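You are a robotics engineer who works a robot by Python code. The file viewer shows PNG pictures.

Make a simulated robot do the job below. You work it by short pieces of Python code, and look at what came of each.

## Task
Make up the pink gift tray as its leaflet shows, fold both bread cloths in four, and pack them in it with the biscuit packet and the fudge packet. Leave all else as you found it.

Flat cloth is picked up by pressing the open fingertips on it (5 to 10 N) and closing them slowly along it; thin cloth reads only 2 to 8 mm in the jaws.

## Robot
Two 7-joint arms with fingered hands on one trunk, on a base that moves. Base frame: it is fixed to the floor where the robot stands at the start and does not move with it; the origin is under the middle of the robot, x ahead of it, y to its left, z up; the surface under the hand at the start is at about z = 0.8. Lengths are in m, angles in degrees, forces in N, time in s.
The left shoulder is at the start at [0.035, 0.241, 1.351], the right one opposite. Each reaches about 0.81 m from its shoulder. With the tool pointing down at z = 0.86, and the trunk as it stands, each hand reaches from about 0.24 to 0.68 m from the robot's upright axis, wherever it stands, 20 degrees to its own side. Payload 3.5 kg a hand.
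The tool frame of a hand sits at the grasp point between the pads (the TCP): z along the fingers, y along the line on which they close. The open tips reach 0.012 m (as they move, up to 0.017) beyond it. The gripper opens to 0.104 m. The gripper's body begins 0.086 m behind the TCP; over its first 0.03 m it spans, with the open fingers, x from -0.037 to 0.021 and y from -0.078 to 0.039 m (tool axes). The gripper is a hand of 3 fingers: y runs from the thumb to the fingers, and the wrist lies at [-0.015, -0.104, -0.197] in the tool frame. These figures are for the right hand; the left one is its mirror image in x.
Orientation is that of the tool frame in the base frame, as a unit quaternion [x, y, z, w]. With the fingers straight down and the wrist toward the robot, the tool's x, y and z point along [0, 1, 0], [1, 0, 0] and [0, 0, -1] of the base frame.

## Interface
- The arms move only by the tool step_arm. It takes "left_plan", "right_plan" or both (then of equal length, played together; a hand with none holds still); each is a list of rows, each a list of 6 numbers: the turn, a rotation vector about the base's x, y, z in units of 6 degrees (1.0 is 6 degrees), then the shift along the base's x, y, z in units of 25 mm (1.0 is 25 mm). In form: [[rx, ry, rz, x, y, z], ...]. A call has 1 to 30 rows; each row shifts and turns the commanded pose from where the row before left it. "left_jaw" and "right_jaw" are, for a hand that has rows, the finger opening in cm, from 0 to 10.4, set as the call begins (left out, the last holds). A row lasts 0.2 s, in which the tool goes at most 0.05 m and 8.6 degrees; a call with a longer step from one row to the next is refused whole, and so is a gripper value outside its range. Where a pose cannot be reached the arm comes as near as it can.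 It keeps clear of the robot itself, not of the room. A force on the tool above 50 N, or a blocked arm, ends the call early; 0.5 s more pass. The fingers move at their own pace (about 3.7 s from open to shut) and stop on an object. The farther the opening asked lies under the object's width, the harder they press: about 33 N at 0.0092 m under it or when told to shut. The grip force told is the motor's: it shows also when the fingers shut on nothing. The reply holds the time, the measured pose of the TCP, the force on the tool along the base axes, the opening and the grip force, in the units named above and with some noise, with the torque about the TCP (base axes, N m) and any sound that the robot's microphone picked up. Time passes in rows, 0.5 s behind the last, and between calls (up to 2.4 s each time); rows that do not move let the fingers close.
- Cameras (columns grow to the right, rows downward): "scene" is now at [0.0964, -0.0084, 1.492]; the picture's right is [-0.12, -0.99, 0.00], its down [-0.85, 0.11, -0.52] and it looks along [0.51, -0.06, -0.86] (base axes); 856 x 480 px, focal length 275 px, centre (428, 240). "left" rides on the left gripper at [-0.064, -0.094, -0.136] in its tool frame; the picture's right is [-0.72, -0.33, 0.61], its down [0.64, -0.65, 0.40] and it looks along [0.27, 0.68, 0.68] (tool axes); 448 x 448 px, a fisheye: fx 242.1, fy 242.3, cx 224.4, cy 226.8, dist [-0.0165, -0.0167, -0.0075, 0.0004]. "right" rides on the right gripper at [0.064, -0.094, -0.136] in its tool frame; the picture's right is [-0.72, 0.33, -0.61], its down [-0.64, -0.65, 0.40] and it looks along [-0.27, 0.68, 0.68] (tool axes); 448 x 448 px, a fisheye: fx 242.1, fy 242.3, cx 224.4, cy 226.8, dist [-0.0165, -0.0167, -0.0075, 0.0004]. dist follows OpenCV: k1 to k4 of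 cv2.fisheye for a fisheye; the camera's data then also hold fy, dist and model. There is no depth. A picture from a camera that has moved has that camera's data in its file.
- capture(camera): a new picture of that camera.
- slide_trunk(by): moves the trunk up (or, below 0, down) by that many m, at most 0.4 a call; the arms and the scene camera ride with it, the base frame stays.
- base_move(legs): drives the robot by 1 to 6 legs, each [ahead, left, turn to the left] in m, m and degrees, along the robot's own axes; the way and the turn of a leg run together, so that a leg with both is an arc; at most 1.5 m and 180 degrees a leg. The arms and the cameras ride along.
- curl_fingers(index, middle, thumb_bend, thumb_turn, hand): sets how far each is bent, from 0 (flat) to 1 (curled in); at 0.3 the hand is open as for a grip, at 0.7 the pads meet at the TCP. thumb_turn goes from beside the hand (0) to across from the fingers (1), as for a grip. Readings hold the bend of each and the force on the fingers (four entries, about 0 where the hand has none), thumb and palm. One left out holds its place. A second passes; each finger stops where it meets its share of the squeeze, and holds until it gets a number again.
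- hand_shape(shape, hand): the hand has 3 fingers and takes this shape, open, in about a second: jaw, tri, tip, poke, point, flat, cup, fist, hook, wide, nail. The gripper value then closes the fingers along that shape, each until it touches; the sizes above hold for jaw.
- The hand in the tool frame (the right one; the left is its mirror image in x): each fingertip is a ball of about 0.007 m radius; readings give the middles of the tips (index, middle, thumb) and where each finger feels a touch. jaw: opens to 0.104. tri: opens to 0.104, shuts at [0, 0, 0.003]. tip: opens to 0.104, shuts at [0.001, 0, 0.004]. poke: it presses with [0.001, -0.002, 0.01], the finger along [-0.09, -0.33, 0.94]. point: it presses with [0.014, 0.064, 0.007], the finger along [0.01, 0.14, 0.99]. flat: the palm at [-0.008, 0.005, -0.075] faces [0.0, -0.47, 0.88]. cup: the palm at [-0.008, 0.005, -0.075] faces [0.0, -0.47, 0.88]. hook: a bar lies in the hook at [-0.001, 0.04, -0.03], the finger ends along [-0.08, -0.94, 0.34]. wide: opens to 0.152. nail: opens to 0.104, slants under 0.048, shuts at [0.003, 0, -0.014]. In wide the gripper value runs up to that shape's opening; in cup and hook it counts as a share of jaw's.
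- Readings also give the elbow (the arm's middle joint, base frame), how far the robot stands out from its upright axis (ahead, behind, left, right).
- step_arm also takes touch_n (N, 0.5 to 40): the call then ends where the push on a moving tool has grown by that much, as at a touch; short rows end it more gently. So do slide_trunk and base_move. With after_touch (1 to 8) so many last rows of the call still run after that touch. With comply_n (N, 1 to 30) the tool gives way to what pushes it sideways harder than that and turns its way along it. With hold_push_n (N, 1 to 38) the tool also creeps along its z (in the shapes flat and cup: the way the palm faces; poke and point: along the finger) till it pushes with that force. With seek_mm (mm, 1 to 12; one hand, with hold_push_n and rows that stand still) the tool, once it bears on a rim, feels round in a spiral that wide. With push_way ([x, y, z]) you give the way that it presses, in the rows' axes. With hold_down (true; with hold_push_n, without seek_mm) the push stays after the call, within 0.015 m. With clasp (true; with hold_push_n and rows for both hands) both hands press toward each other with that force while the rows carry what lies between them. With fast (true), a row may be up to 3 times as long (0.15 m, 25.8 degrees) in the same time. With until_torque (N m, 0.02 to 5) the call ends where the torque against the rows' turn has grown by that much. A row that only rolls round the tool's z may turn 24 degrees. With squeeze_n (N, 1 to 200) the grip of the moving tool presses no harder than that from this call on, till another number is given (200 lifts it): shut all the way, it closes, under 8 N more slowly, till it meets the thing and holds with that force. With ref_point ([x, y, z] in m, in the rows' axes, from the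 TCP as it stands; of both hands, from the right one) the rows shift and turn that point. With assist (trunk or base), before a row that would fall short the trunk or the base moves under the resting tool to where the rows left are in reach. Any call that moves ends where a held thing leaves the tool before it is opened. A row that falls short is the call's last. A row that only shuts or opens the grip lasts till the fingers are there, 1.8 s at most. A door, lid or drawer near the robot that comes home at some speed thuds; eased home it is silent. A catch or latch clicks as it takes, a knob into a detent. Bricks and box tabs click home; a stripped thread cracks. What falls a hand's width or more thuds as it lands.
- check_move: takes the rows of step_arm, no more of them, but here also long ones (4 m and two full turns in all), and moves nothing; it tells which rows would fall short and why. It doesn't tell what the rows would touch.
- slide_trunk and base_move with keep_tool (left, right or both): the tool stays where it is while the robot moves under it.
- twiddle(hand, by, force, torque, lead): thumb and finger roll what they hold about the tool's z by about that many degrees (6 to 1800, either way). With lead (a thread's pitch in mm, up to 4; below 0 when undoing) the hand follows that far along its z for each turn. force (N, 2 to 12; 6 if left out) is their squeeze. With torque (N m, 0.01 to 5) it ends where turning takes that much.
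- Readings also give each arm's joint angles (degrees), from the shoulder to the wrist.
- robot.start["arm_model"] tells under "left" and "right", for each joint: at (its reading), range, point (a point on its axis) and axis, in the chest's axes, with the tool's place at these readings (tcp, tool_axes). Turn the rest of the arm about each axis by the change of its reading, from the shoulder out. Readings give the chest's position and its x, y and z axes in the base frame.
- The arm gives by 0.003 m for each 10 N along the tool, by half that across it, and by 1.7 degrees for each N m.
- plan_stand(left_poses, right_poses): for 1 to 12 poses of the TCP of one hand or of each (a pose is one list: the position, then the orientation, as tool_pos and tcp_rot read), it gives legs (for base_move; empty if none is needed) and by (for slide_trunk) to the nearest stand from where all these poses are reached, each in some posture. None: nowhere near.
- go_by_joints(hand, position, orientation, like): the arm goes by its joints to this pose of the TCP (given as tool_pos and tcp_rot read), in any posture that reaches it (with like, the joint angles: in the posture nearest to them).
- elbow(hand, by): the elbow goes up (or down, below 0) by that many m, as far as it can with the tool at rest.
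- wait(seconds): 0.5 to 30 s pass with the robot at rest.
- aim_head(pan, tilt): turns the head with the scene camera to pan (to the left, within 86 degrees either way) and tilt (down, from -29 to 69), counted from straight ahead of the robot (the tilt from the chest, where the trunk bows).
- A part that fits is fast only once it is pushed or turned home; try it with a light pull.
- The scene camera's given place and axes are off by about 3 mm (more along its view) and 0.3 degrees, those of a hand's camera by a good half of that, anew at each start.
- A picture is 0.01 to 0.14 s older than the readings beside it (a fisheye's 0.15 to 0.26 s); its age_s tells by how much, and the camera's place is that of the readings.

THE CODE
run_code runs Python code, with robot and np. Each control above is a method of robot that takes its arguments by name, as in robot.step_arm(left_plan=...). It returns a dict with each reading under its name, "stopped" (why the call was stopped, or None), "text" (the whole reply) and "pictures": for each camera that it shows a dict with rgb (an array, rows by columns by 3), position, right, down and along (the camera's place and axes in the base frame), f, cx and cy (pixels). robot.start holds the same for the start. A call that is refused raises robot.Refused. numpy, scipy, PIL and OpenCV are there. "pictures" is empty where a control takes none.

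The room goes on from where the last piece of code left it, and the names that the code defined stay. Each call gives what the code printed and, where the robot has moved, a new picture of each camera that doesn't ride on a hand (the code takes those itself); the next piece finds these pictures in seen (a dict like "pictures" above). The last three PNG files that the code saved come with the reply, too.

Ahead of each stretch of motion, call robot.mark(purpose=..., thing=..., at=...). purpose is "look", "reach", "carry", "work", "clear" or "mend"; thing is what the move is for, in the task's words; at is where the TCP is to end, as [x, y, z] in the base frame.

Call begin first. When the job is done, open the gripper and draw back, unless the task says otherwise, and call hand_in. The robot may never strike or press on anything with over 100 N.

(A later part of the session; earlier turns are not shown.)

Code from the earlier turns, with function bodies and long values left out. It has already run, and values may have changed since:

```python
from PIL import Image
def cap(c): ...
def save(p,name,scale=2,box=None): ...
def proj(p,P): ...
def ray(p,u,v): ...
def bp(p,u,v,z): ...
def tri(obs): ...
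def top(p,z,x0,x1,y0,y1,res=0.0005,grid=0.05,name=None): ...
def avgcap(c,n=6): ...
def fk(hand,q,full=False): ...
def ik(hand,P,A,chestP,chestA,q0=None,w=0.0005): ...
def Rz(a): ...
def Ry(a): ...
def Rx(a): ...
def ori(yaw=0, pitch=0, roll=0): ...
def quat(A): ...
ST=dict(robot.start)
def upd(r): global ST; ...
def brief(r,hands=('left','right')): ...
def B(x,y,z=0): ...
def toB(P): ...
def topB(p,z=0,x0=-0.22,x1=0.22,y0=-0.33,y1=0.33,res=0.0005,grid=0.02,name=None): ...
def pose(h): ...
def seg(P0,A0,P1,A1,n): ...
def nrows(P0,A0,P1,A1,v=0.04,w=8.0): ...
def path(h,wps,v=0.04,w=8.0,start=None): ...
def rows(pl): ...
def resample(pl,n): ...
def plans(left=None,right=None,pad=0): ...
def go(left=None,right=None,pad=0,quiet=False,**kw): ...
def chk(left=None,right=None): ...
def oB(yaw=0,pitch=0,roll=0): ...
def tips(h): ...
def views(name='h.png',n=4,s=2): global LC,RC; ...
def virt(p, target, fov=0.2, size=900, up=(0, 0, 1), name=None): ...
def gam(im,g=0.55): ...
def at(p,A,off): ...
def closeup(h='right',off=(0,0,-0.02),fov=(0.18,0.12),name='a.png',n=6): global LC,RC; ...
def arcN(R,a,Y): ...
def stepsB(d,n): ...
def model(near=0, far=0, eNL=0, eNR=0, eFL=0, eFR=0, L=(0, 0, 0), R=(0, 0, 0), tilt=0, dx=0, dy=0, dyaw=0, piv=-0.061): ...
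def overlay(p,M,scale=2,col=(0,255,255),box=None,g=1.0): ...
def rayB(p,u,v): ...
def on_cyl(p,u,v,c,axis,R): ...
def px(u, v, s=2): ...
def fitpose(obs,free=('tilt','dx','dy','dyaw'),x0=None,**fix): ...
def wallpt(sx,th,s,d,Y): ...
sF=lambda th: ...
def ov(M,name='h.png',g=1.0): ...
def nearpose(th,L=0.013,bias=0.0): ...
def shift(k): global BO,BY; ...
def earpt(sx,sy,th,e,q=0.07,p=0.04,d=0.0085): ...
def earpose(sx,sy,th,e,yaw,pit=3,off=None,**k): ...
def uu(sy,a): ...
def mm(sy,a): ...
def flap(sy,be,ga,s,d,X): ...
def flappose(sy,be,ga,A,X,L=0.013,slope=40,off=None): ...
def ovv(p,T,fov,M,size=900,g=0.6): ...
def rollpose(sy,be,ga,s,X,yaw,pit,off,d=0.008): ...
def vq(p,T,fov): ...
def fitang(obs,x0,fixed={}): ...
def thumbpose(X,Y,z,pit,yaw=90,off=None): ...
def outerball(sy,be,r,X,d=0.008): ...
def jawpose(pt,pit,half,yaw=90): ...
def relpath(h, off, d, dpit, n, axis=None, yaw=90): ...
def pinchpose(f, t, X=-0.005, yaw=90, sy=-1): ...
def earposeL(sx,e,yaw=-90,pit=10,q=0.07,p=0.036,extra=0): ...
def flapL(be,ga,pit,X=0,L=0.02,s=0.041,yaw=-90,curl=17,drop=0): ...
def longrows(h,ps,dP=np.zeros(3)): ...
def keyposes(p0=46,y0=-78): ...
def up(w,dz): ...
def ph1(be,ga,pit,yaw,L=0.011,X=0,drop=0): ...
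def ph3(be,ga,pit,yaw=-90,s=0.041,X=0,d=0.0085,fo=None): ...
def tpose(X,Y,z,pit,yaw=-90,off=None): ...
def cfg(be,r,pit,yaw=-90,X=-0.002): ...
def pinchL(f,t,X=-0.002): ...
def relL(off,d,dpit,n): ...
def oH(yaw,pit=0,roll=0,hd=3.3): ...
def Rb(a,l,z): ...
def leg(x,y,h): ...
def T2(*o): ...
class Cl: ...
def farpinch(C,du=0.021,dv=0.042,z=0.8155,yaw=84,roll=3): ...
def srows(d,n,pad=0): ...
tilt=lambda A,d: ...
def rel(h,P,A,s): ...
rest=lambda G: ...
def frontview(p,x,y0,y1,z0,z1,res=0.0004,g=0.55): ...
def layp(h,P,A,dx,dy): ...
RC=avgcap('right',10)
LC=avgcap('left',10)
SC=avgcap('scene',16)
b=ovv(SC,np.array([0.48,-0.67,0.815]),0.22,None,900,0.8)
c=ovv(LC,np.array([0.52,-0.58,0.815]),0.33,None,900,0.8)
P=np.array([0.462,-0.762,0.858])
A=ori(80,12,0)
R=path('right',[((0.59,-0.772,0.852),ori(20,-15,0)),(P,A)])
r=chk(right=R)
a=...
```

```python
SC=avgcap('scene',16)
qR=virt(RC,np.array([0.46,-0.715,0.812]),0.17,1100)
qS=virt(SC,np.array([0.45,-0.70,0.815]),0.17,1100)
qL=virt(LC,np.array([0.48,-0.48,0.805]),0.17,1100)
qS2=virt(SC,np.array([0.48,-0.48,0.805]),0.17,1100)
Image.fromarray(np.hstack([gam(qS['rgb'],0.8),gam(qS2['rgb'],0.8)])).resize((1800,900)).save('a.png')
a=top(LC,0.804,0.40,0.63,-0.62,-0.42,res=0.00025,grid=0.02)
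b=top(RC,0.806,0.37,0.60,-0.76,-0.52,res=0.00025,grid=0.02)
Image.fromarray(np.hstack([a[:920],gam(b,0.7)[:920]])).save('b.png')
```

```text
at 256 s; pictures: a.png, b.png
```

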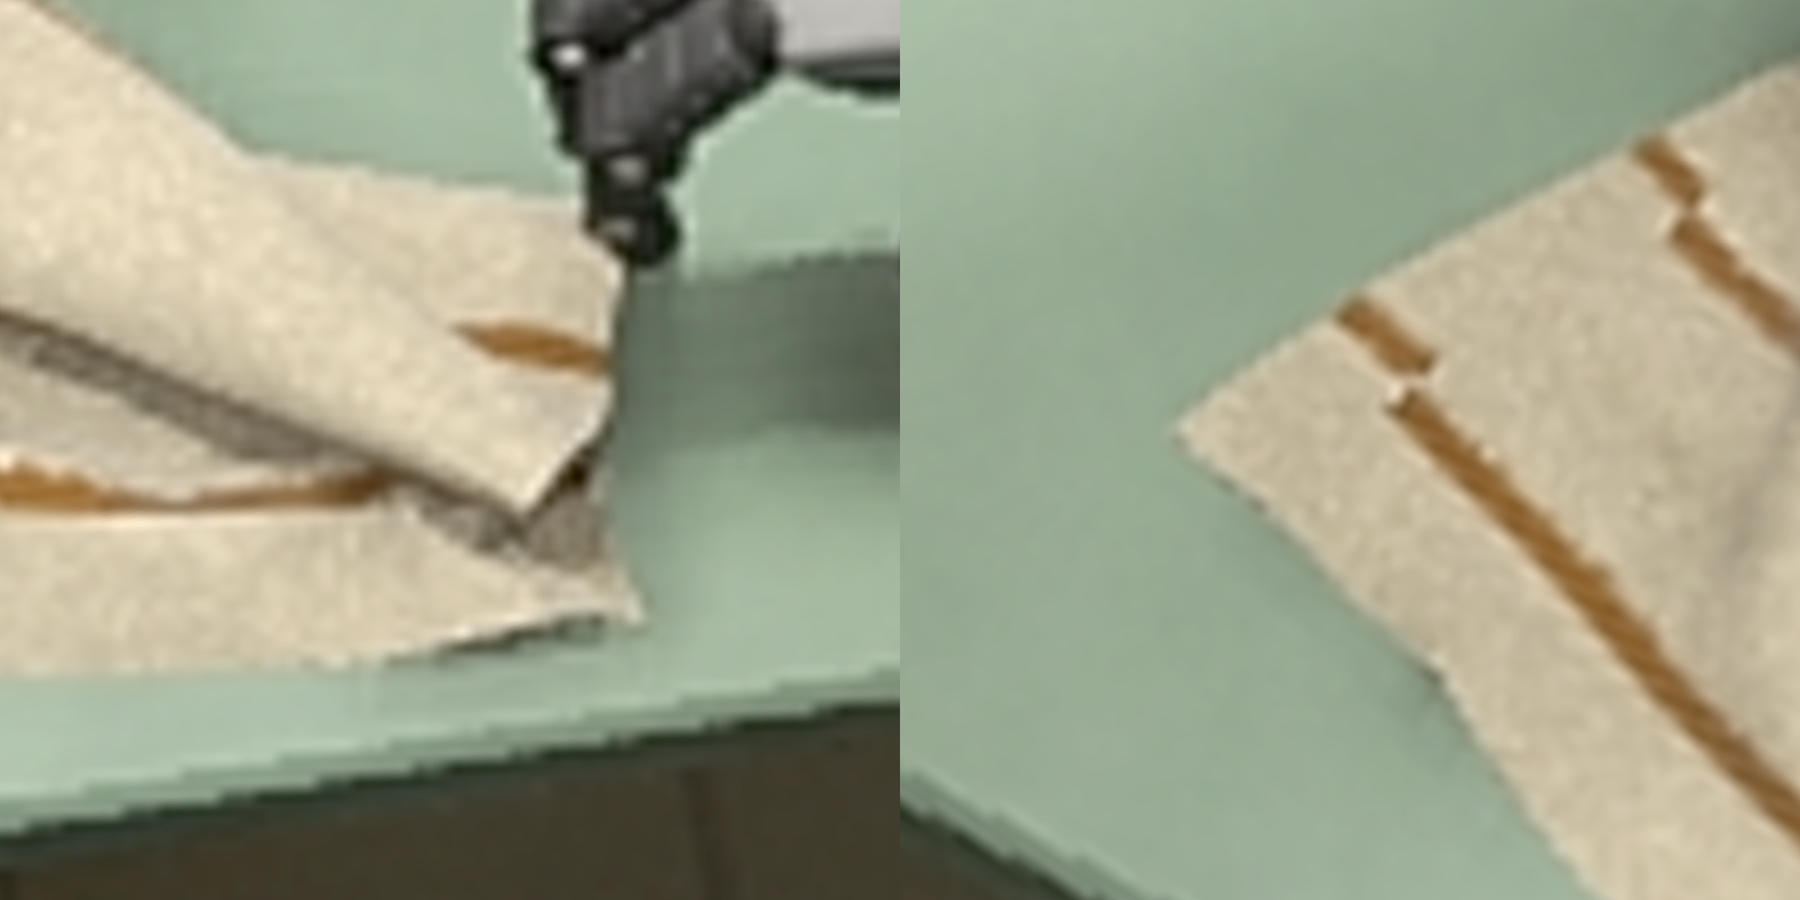

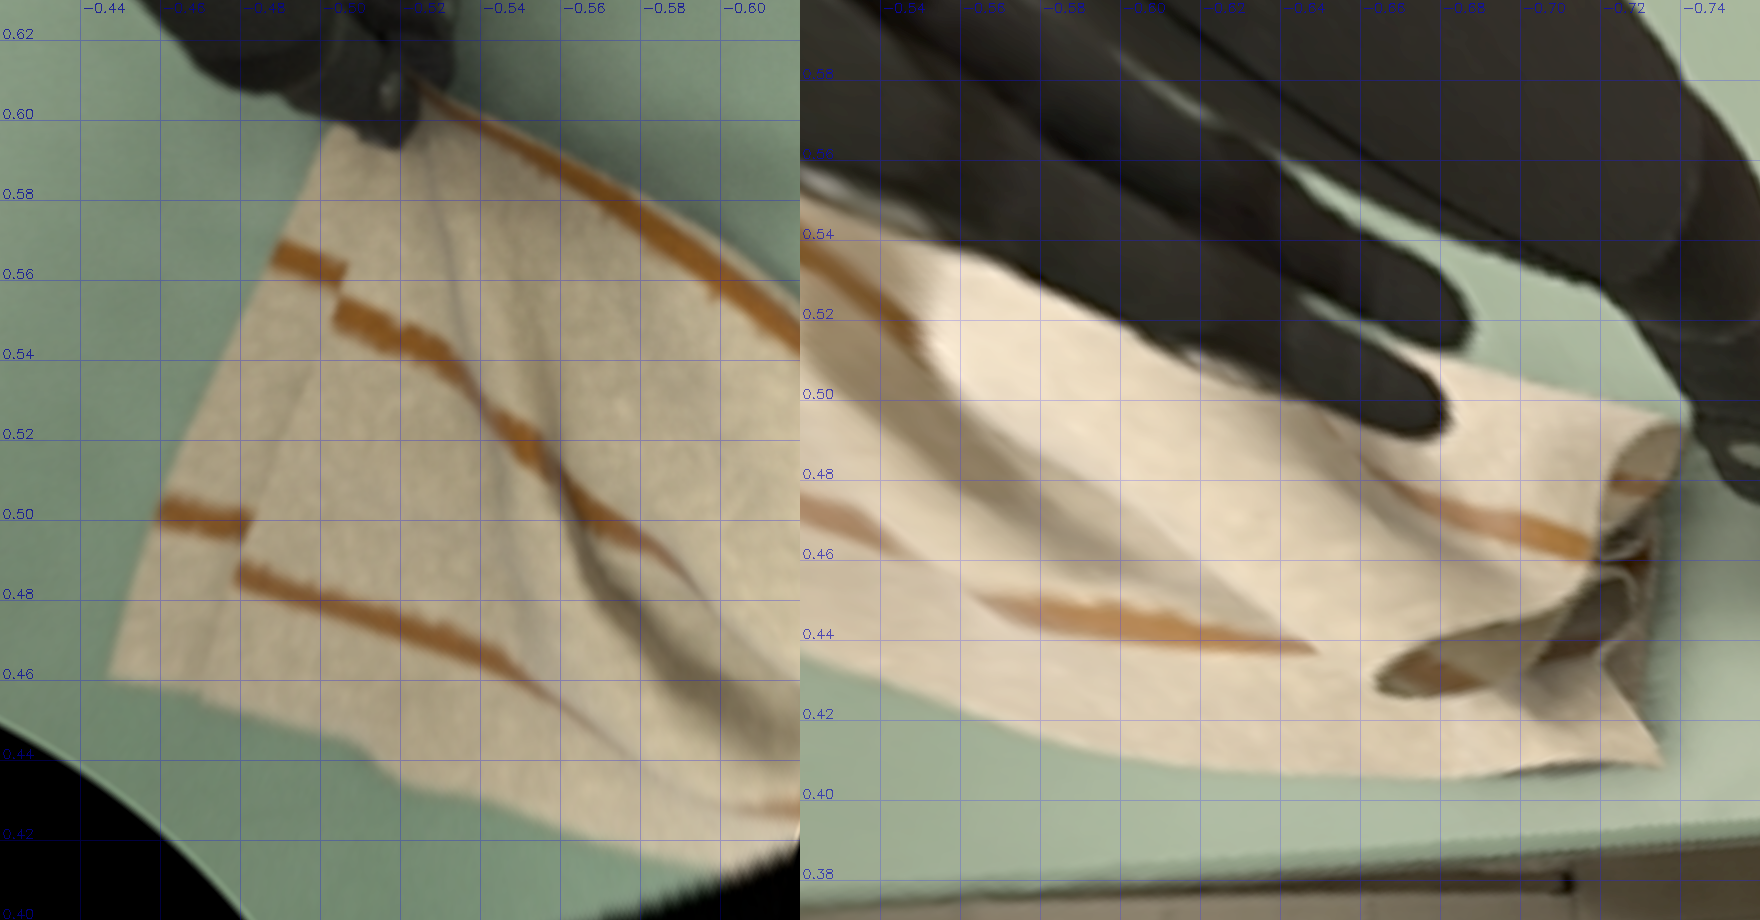

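```python
k=1100/900
qS_=dict(qS);qS_['position']=qS['position']-np.array([0.006,0,0])
for n,(a,b) in dict(ridge=((527,515),(250,460)),corner=((640,620),(290,785)),stripe=((607,362),(570,585))).items():
    print(n,T2((qS_,a[0]*k,a[1]*k),(qR,*b)).round(4))
for n,uv in dict(bot_edge1=(640,640),bot_edge2=(380,725),bot_stripe=(590,645),free1=(190,620),free2=(100,450),free3=(60,280)).items(): print(n,bp(qR,*uv,0.803).round(4))
for uv in [(410,650),(565,630),(350,570),(700,565),(820,610)]:
    d=ray(qR,*uv);t=(-0.728-qR['position'][1])/d[1];print(uv,(qR['position']+t*d).round(4))
print(ST['right_fingertips'],ST['left_fingertips'])
print(ST['left_opening'],ST['left_grasp_force'])
```

```text
ridge [ 0.4168 -0.7113  0.8429]
corner [ 0.4103 -0.733   0.8036]
stripe [ 0.4559 -0.731   0.8206]
bot_edge1 [ 0.4673 -0.7308  0.803 ]
bot_edge2 [ 0.4253 -0.7284  0.803 ]
bot_stripe [ 0.46   -0.7282  0.803 ]
free1 [ 0.4075 -0.6947  0.803 ]
free2 [ 0.4065 -0.6461  0.803 ]
free3 [ 0.4142 -0.5873  0.803 ]
(410, 650) [ 0.431  -0.728   0.8155]
(565, 630) [ 0.4558 -0.728   0.808 ]
(350, 570) [ 0.4237 -0.728   0.834 ]
(700, 565) [ 0.4792 -0.728   0.8113]
(820, 610) [ 0.5045 -0.728   0.7903]
[[0.0059, 0.0274, 0.0041], [-0.0107, 0.0275, 0.0045], [0.0, -0.0279, 0.003]] [[-0.0057, 0.0052, 0.0044], [0.0115, 0.0021, 0.0042], [0.0001, -0.0075, 0.0033]]
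0.0 12.3
at 256 s; pictures: none, as the robot has not moved
```

```python
PL0,AL0=pose('left')
AR=ori(88,0,0);AL=ori(-98,0,0)
PRt=np.array([0.431,-0.699,0.829]);PLt=np.array([0.467,-0.503,0.829])
L=path('left',[(PL0+[0,0,0.002],AL0,0.001),(PL0+[-0.002,0.004,0.03],ori(-6,-20,0),0.012),((0.53,-0.50,0.862),ori(-60,0,0)),(PLt,AL,0.02)])
R=path('right',[((0.40,-0.752,0.848),ori(86,3,0),0.02),((0.388,-0.715,0.836),AR,0.015),((0.395,-0.699,0.831),AR,0.012),(PRt,AR,0.01)])
print(len(L),len(R))
r=chk(L,R)
```

```text
19 14
every row is in reach
left fingertips at the last pose, as now bent (base frame): [[0.459, -0.508, 0.824], [0.478, -0.507, 0.825], [0.467, -0.497, 0.825]]
right fingertips at the last pose, as now bent (base frame): [[0.425, -0.671, 0.825], [0.442, -0.672, 0.825], [0.429, -0.727, 0.826]]
at 256 s; pictures: scene
```

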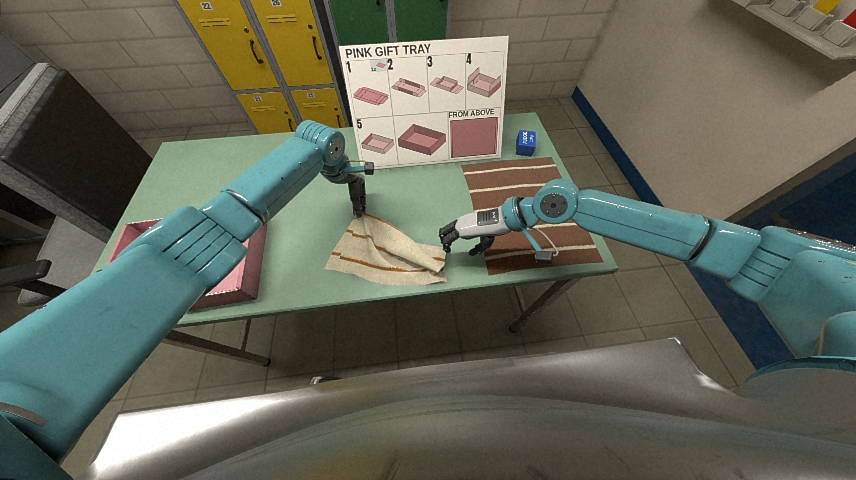

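```python
robot.mark(purpose='mend',thing='cream bread cloth',at=PRt.tolist())
go(L,R,left_jaw=3.3,right_jaw=3.3)
views(n=6)
```

```text
t 259.8 stopped: None
  left pos [0.4661, -0.5031, 0.8285] F [-0.2, -0.3, 0.3] T [0.07, -0.05, 0.0] open 0.0316 grip 0.1 ff [0.0, 0.1, 0.0, 0.0, 0.0, 0.2]
  right pos [0.431, -0.6981, 0.8283] F [-0.4, -0.2, 0.1] T [0.02, -0.04, -0.02] open 0.0348 grip 0.1 ff [0.1, 0.0, 0.0, 0.0, 0.0, 0.0]
at 260 s; pictures: scene, h.png
```

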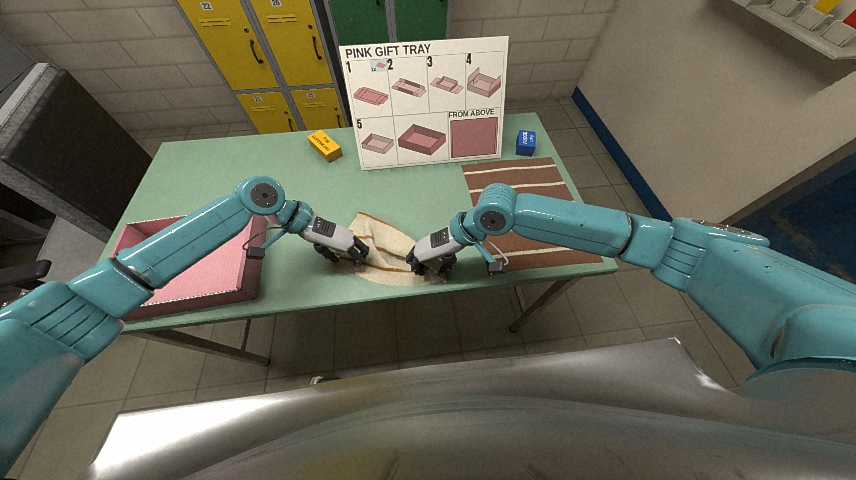

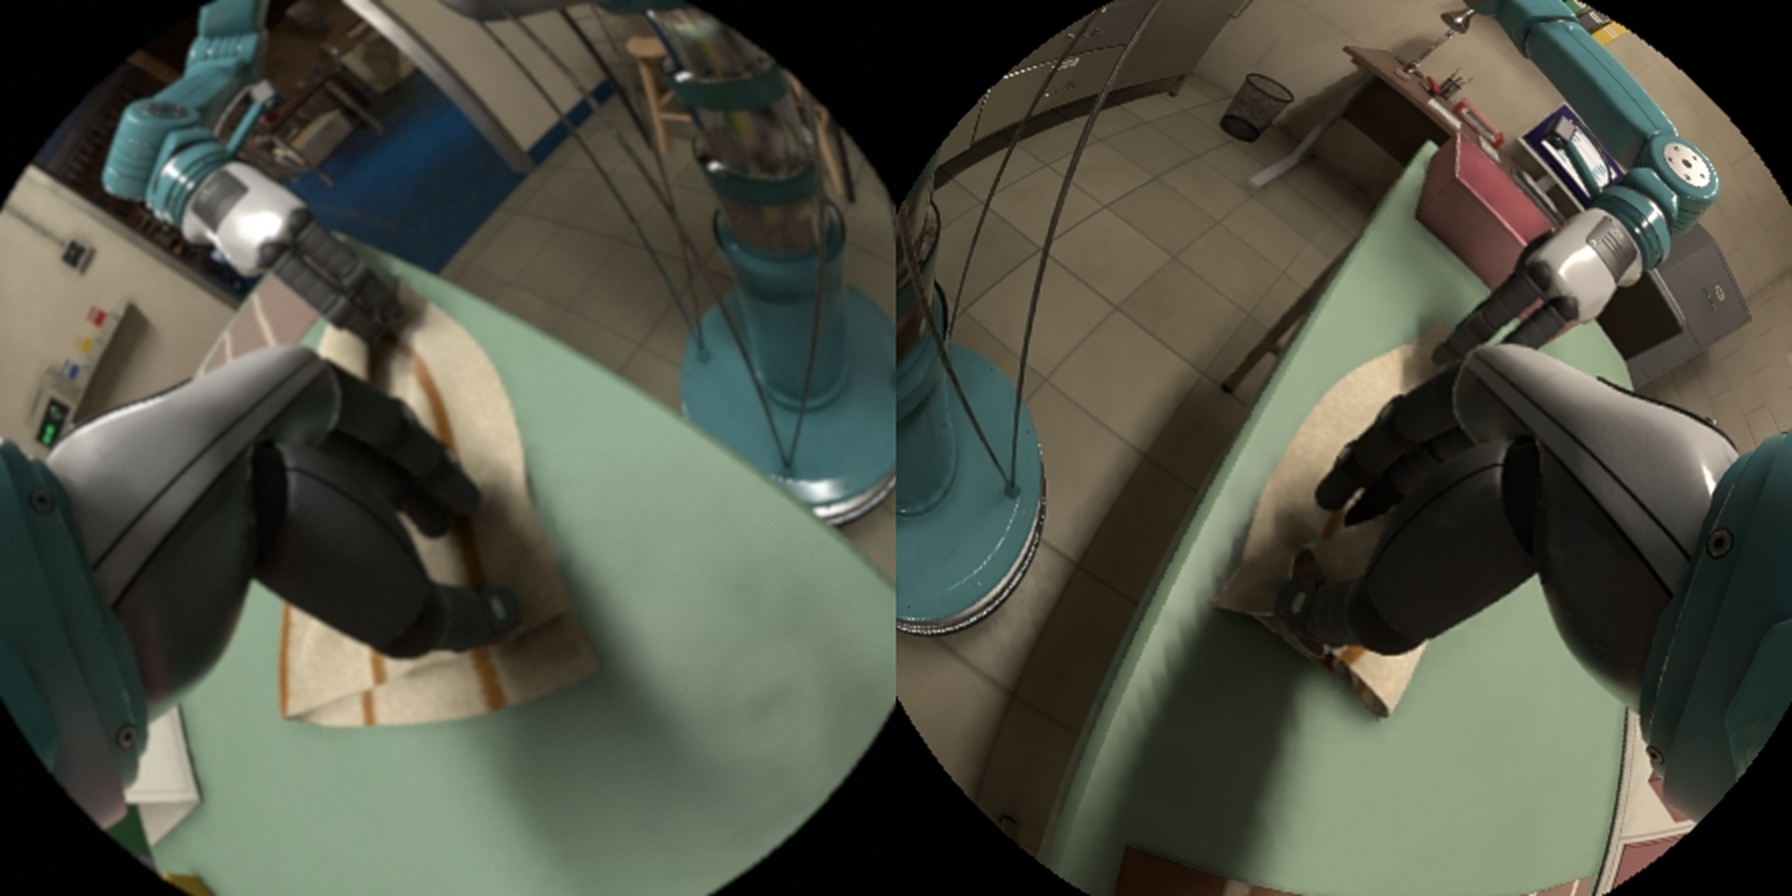

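```python
RC=avgcap('right',12);LC=avgcap('left',8)
a=ovv(RC,np.array([0.435,-0.70,0.812]),0.13,None,900,0.5)
b=ovv(LC,np.array([0.467,-0.495,0.806]),0.13,None,900,0.55)
Image.fromarray(np.hstack([b,a])).save('a.png')
```

```text
at 260 s; pictures: a.png
```

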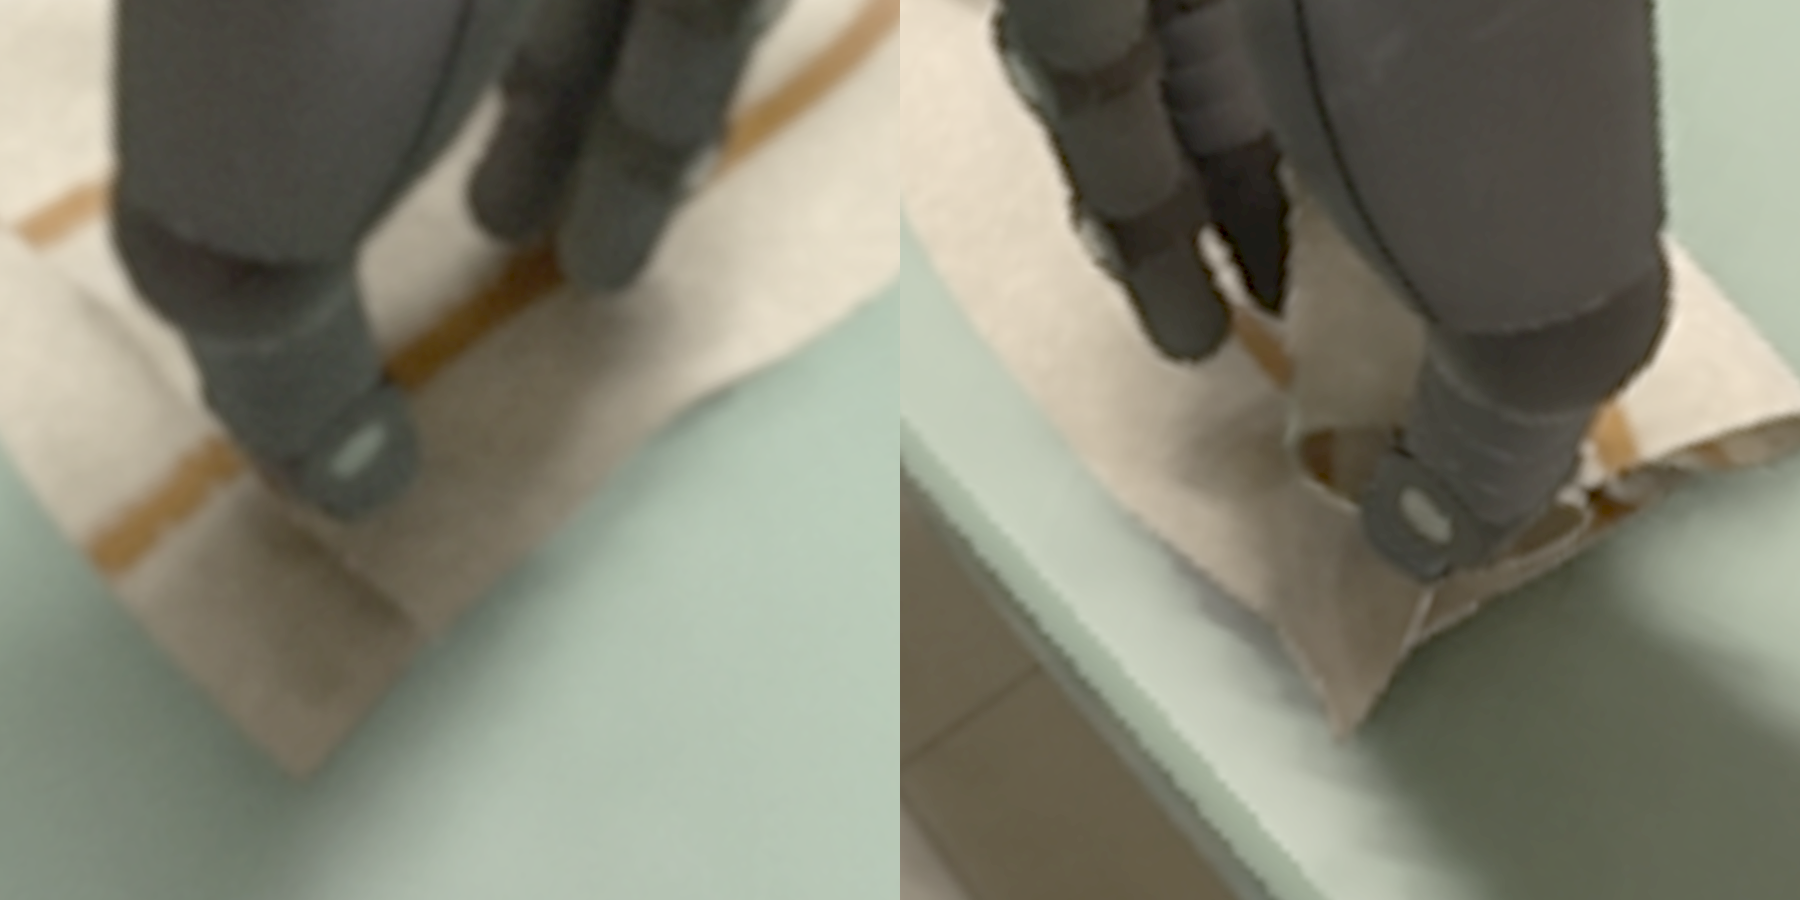

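```python
PRt=np.array([0.429,-0.688,0.8215]);PLt=np.array([0.467,-0.501,0.8185])
R=path('right',[((0.409,-0.698,0.828),AR,0.012),((0.409,-0.688,0.822),AR,0.012),(PRt,AR,0.008)])
L=path('left',[(PLt,AL,0.004)])
robot.mark(purpose='mend',thing='cream bread cloth',at=PRt.tolist())
go(L,R)
RC=avgcap('right',12);LC=avgcap('left',8)
a=ovv(RC,np.array([0.435,-0.695,0.812]),0.13,None,900,0.5)
b=ovv(LC,np.array([0.467,-0.495,0.806]),0.13,None,900,0.55)
Image.fromarray(np.hstack([b,a])).save('a.png')
```

```text
t 261.5 stopped: None
  left pos [0.4667, -0.5011, 0.8185] F [0.0, -0.2, 0.3] T [0.04, -0.01, -0.01] open 0.0316 grip 0.1 ff [0.0, 0.0, 0.0, 0.0, 0.1, 0.0]
  right pos [0.4287, -0.6878, 0.8219] F [-0.3, -0.8, 0.0] T [0.1, -0.03, -0.03] open 0.0348 grip 0.1 ff [0.0, 0.1, 0.0, 0.1, 0.0, 0.0]
at 262 s; pictures: scene, a.png
```

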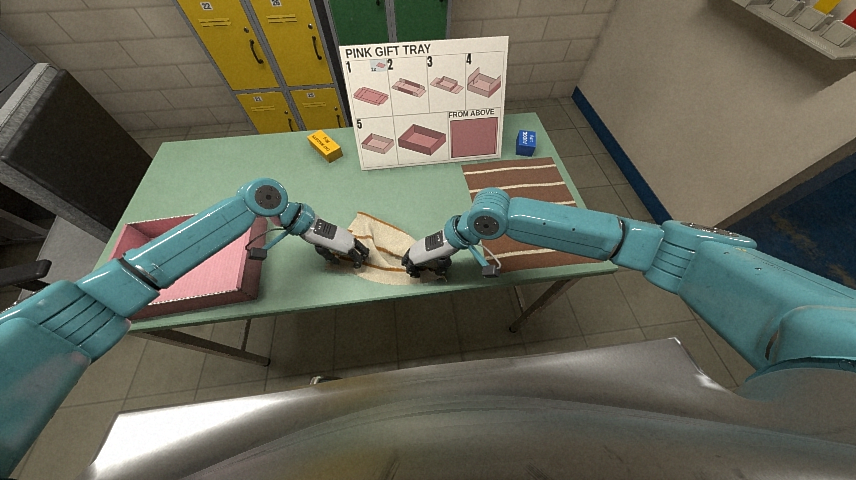

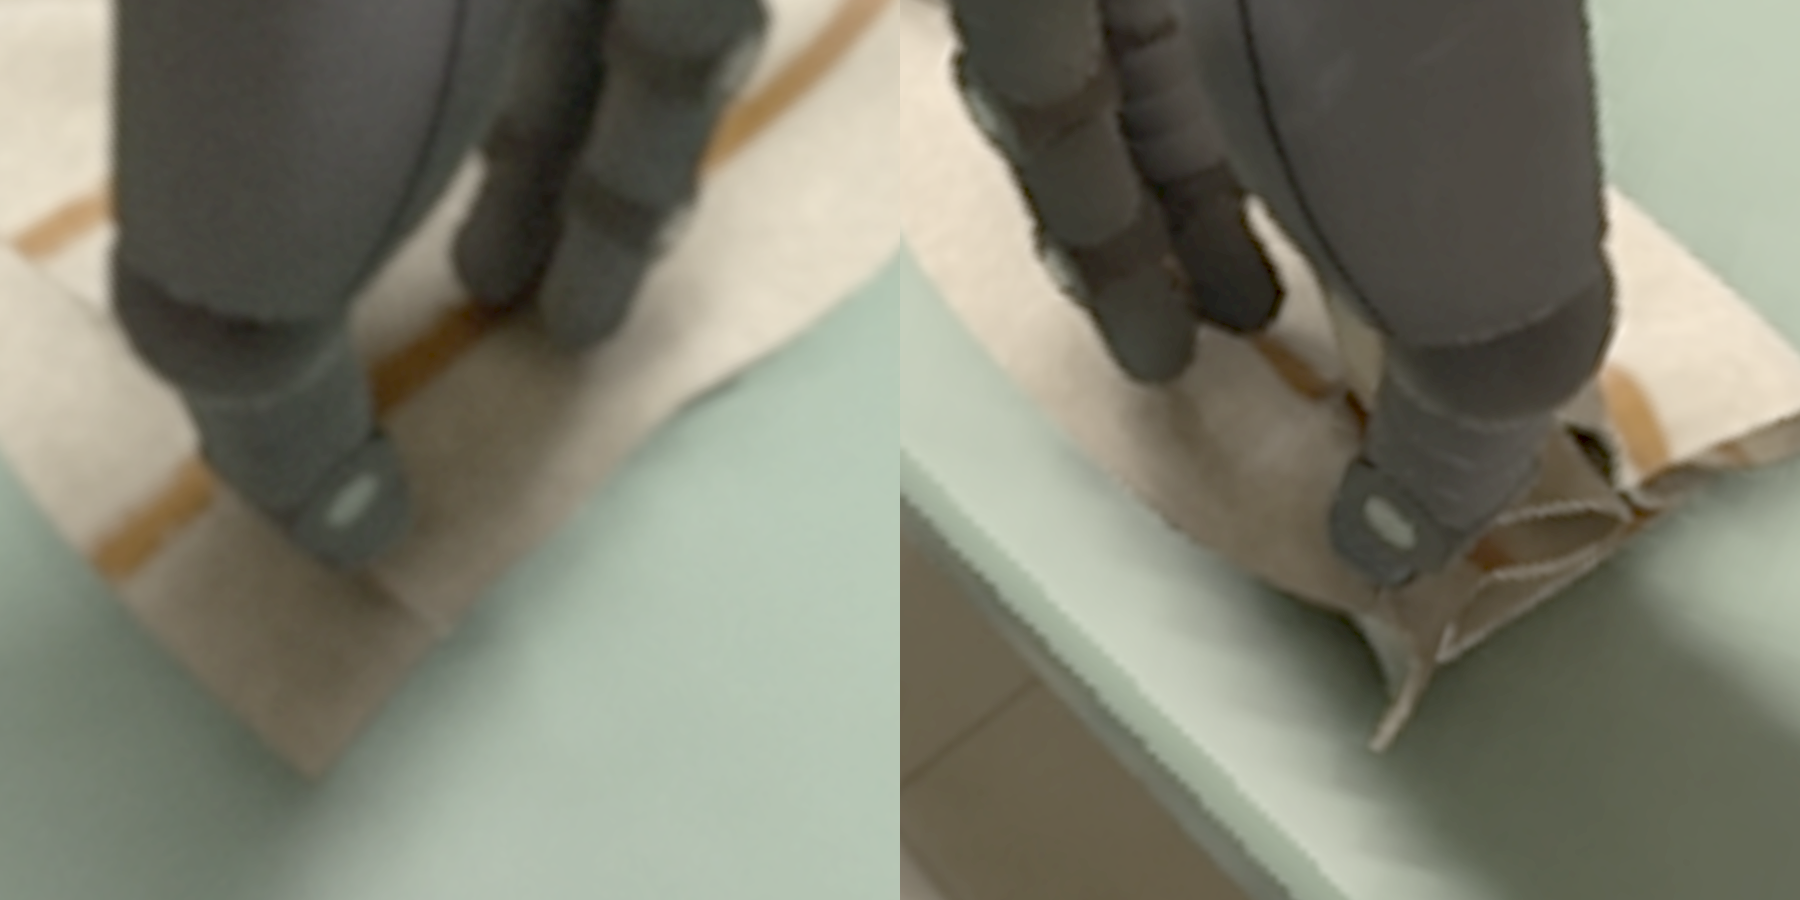

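```python
robot.mark(purpose='mend',thing='cream bread cloth',at=[0.429,-0.68,0.813])
r=upd(robot.step_arm(left_plan=srows([-0.0005,-0.004,-0.002],2,2),right_plan=srows([0,0,-0.006],2,2),hold_push_n=6,push_way=[0,0,-1]));brief(r)
r=upd(robot.step_arm(left_plan=srows([0,0,0],8),right_plan=srows([0.0005,0.013,0],6,2),right_jaw=0,squeeze_n=18,hold_push_n=6,push_way=[0,0,-1]));brief(r)
print(r['right_fingertips'])
RC=avgcap('right',8);LC=avgcap('left',8)
a=ovv(RC,np.array([0.435,-0.685,0.812]),0.15,None,900,0.5)
b=ovv(LC,np.array([0.467,-0.495,0.806]),0.15,None,900,0.55)
Image.fromarray(np.hstack([b,a])).save('a.png')
```

```text
t 262.9 stopped: None
  left pos [0.4669, -0.5055, 0.813] F [-0.4, 1.1, 6.1] T [-0.03, 0.06, -0.03] open 0.0336 grip 0.0 ff [0.1, 0.1, 0.0, 0.0, 0.1, 0.1]
  right pos [0.4294, -0.6883, 0.8127] F [0.0, -1.1, 4.6] T [-0.01, -0.02, 0.0] open 0.031 grip 3.3 ff [0.0, 0.1, 0.0, 0.0, 0.1, 0.0]
  >> left_mean force: [-0.59, 1.14, 7.0]
  >> right_mean force: [-0.32, -1.41, 7.42]
t 265.1 stopped: None
  left pos [0.467, -0.5062, 0.8129] F [0.1, -0.2, 6.4] T [-0.11, -0.02, 0.06] open 0.0281 grip 0.9 ff [0.0, 0.0, 0.0, 0.0, 0.0, 0.1]
  right pos [0.4299, -0.6746, 0.8117] F [0.9, -0.7, 5.5] T [0.12, 0.08, -0.03] open 0.0081 grip 17.8 ff [0.0, 0.1, 0.0, 0.0, 0.1, 0.0]
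  >> left_mean force: [0.17, 0.02, 6.09]
  >> right_mean force: [0.58, -1.17, 5.67]
[[0.0062, 0.0094, 0.003], [-0.0107, 0.0065, 0.0005], [0.002, -0.0024, 0.0004]]
at 265 s; pictures: scene, a.png
```

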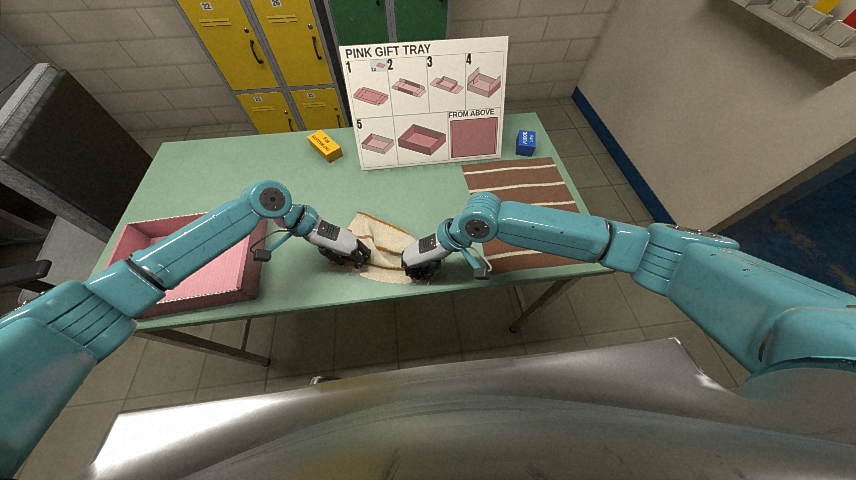

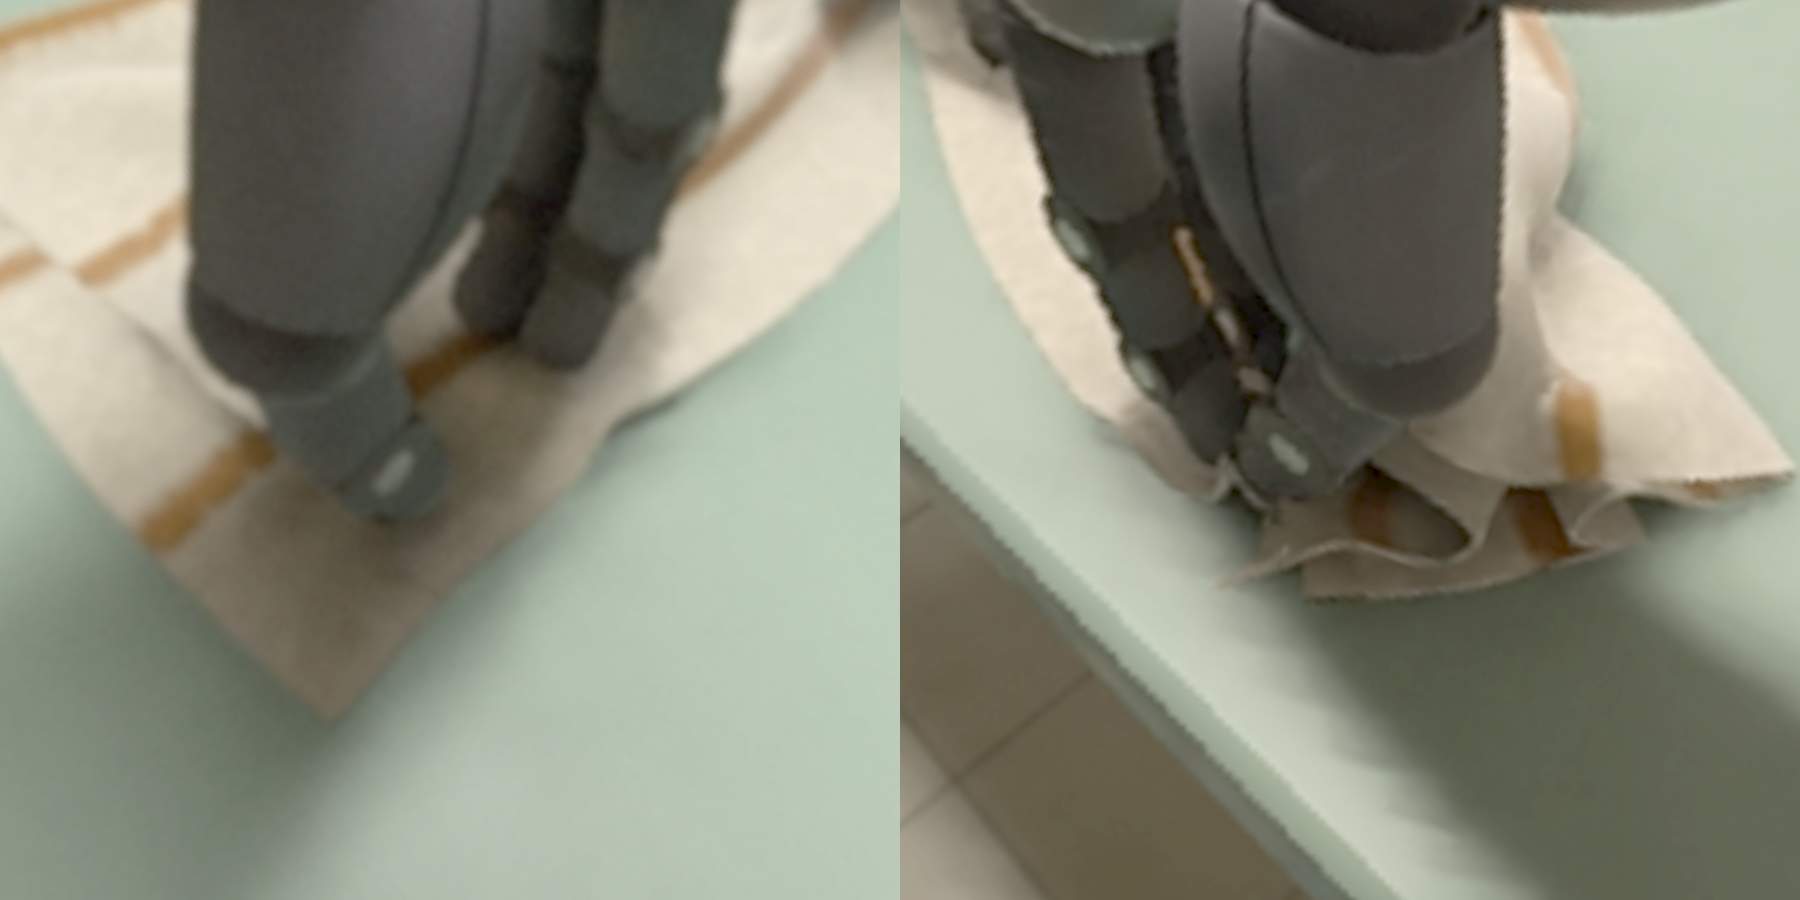

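```python
r=upd(robot.step_arm(left_plan=srows([-0.0005,-0.003,0],6,2),right_plan=srows([0,0,0],8),left_jaw=0,squeeze_n=18,hold_push_n=6,push_way=[0,0,-1]));brief(r)
print(r['left_fingertips'])
RC=avgcap('right',8);LC=avgcap('left',8)
a=ovv(RC,np.array([0.435,-0.685,0.812]),0.15,None,900,0.5)
b=ovv(LC,np.array([0.467,-0.495,0.806]),0.15,None,900,0.55)
Image.fromarray(np.hstack([b,a])).save('a.png')
```

```text
t 267.4 stopped: None
  left pos [0.4663, -0.5085, 0.8114] F [0.2, 0.7, 7.6] T [-0.05, 0.07, 0.0] open 0.0043 grip 17.7 ff [0.1, 0.0, 0.0, 0.0, 0.1, 0.0]
  right pos [0.4297, -0.6746, 0.8117] F [1.5, -0.1, 5.8] T [0.09, 0.04, -0.01] open 0.0078 grip 17.4 ff [0.0, 0.0, 0.1, 0.0, 0.0, 0.0]
  >> left_mean force: [0.54, 0.17, 5.9]
  >> right_mean force: [1.28, -0.23, 6.01]
[[-0.0061, 0.0044, 0.0011], [0.0095, 0.0033, 0.0013], [0.0007, 0.0, -0.0008]]
at 268 s; pictures: scene, a.png
```

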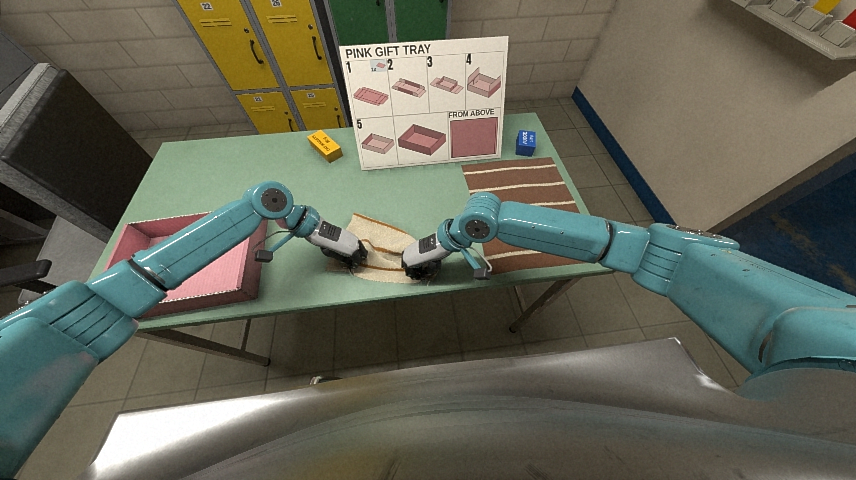

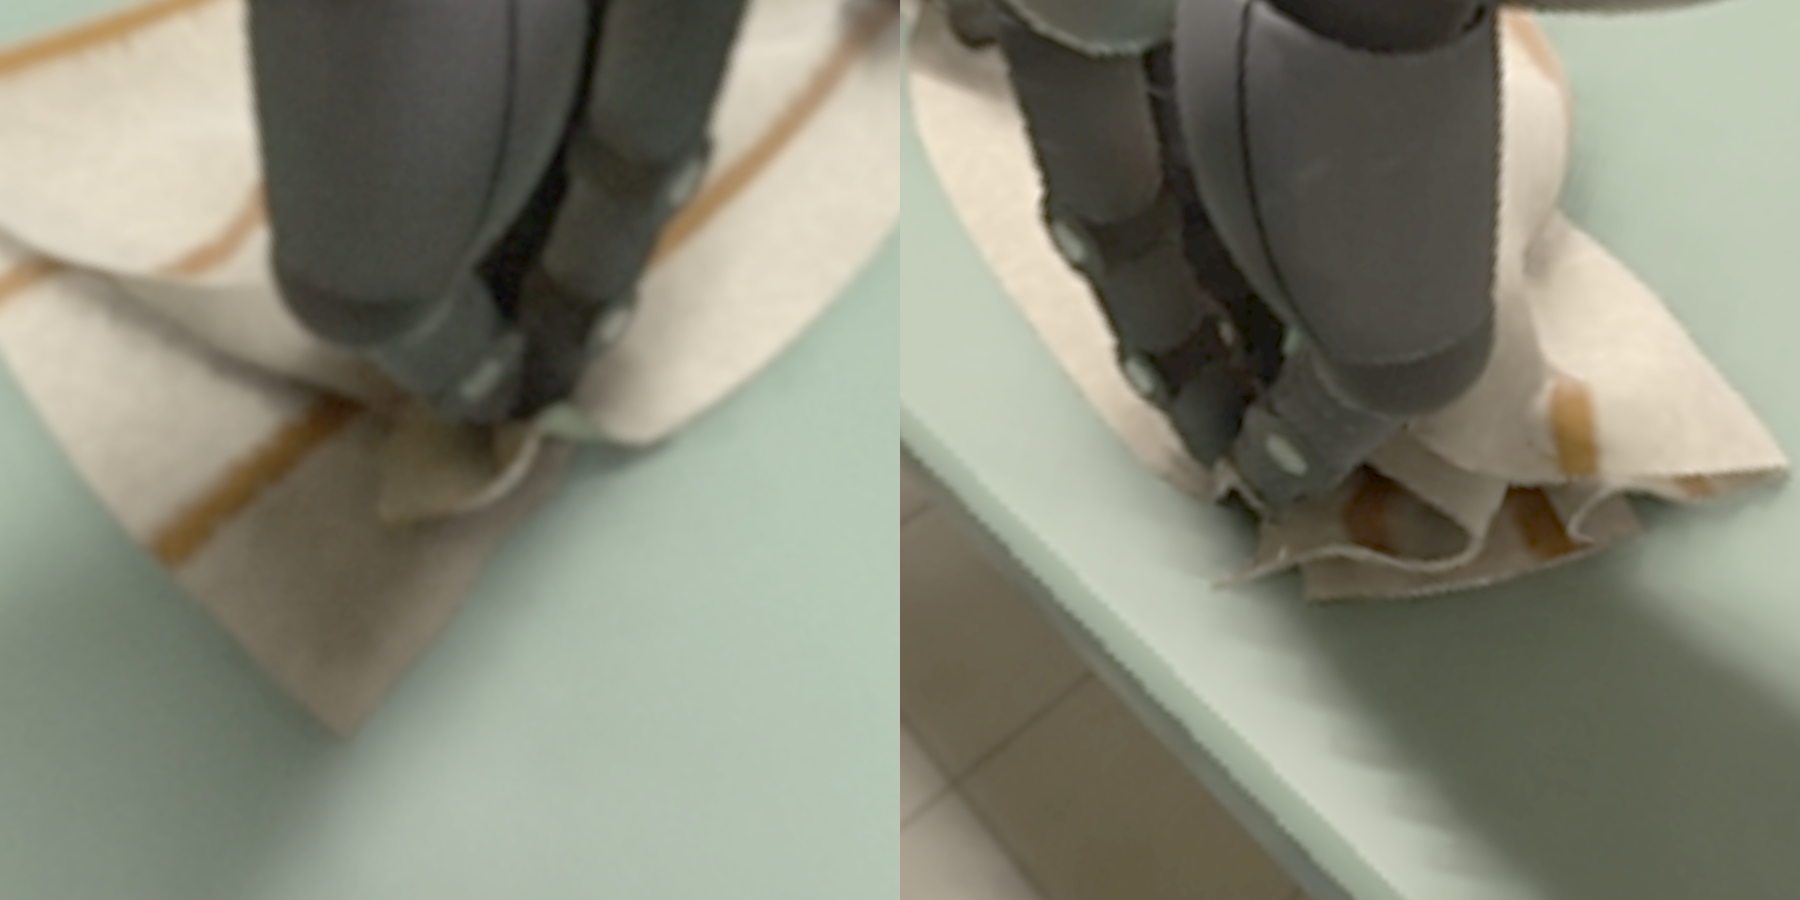

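```python
q=virt(RC,np.array([0.435,-0.685,0.812]),0.15,900)
print('bottom corner R',bp(q,405,600,0.802).round(4),'edge',bp(q,650,562,0.802).round(4))
q=virt(LC,np.array([0.467,-0.495,0.806]),0.15,900)
print('bottom corner L',bp(q,345,738,0.802).round(4),'edge',bp(q,565,460,0.802).round(4))
PL,_=pose('left');PR,_=pose('right')
L=path('left',[(PL+[0.006,-0.003,0.032],AL,0.008)]);R=path('right',[(PR+[0.012,0.001,0.032],AR,0.008)])
robot.mark(purpose='work',thing='cream bread cloth',at=(PR+[0.012,0.001,0.032]).tolist())
r=go(L,R);print(r['left_fingertips'],r['right_fingertips'])
views(n=6)
a=ovv(RC,np.array([0.445,-0.675,0.822]),0.19,None,900,0.5)
b=ovv(LC,np.array([0.47,-0.505,0.822]),0.19,None,900,0.55)
Image.fromarray(np.hstack([b,a])).save('a.png')
```

```text
bottom corner R [ 0.4144 -0.6972  0.802 ] edge [ 0.4491 -0.7186  0.802 ]
bottom corner L [ 0.4566 -0.4459  0.802 ] edge [ 0.4503 -0.5053  0.802 ]
t 269.3 stopped: stopped in row 5 (left hand): the held thing left the tool; the commanded pose is now the measured one
  left pos [0.4717, -0.511, 0.8404] F [-0.1, -0.4, -0.7] T [0.03, 0.0, -0.04] open 0.0 grip 3.5 ff [0.0, 0.0, 0.0, 0.1, 0.0, 0.1]
  right pos [0.4417, -0.6743, 0.8409] F [-0.3, 0.2, -0.7] T [0.01, -0.02, -0.02] open 0.0049 grip 18.1 ff [0.0, 0.0, 0.1, 0.0, 0.1, 0.0]
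[[-0.0058, 0.0068, 0.0041], [0.011, 0.0039, 0.0041], [0.0015, -0.0016, 0.0007]] [[0.0053, 0.0097, 0.0027], [-0.0108, 0.0055, 0.0015], [0.002, -0.0024, 0.0004]]
at 269 s; pictures: scene, h.png, a.png
```

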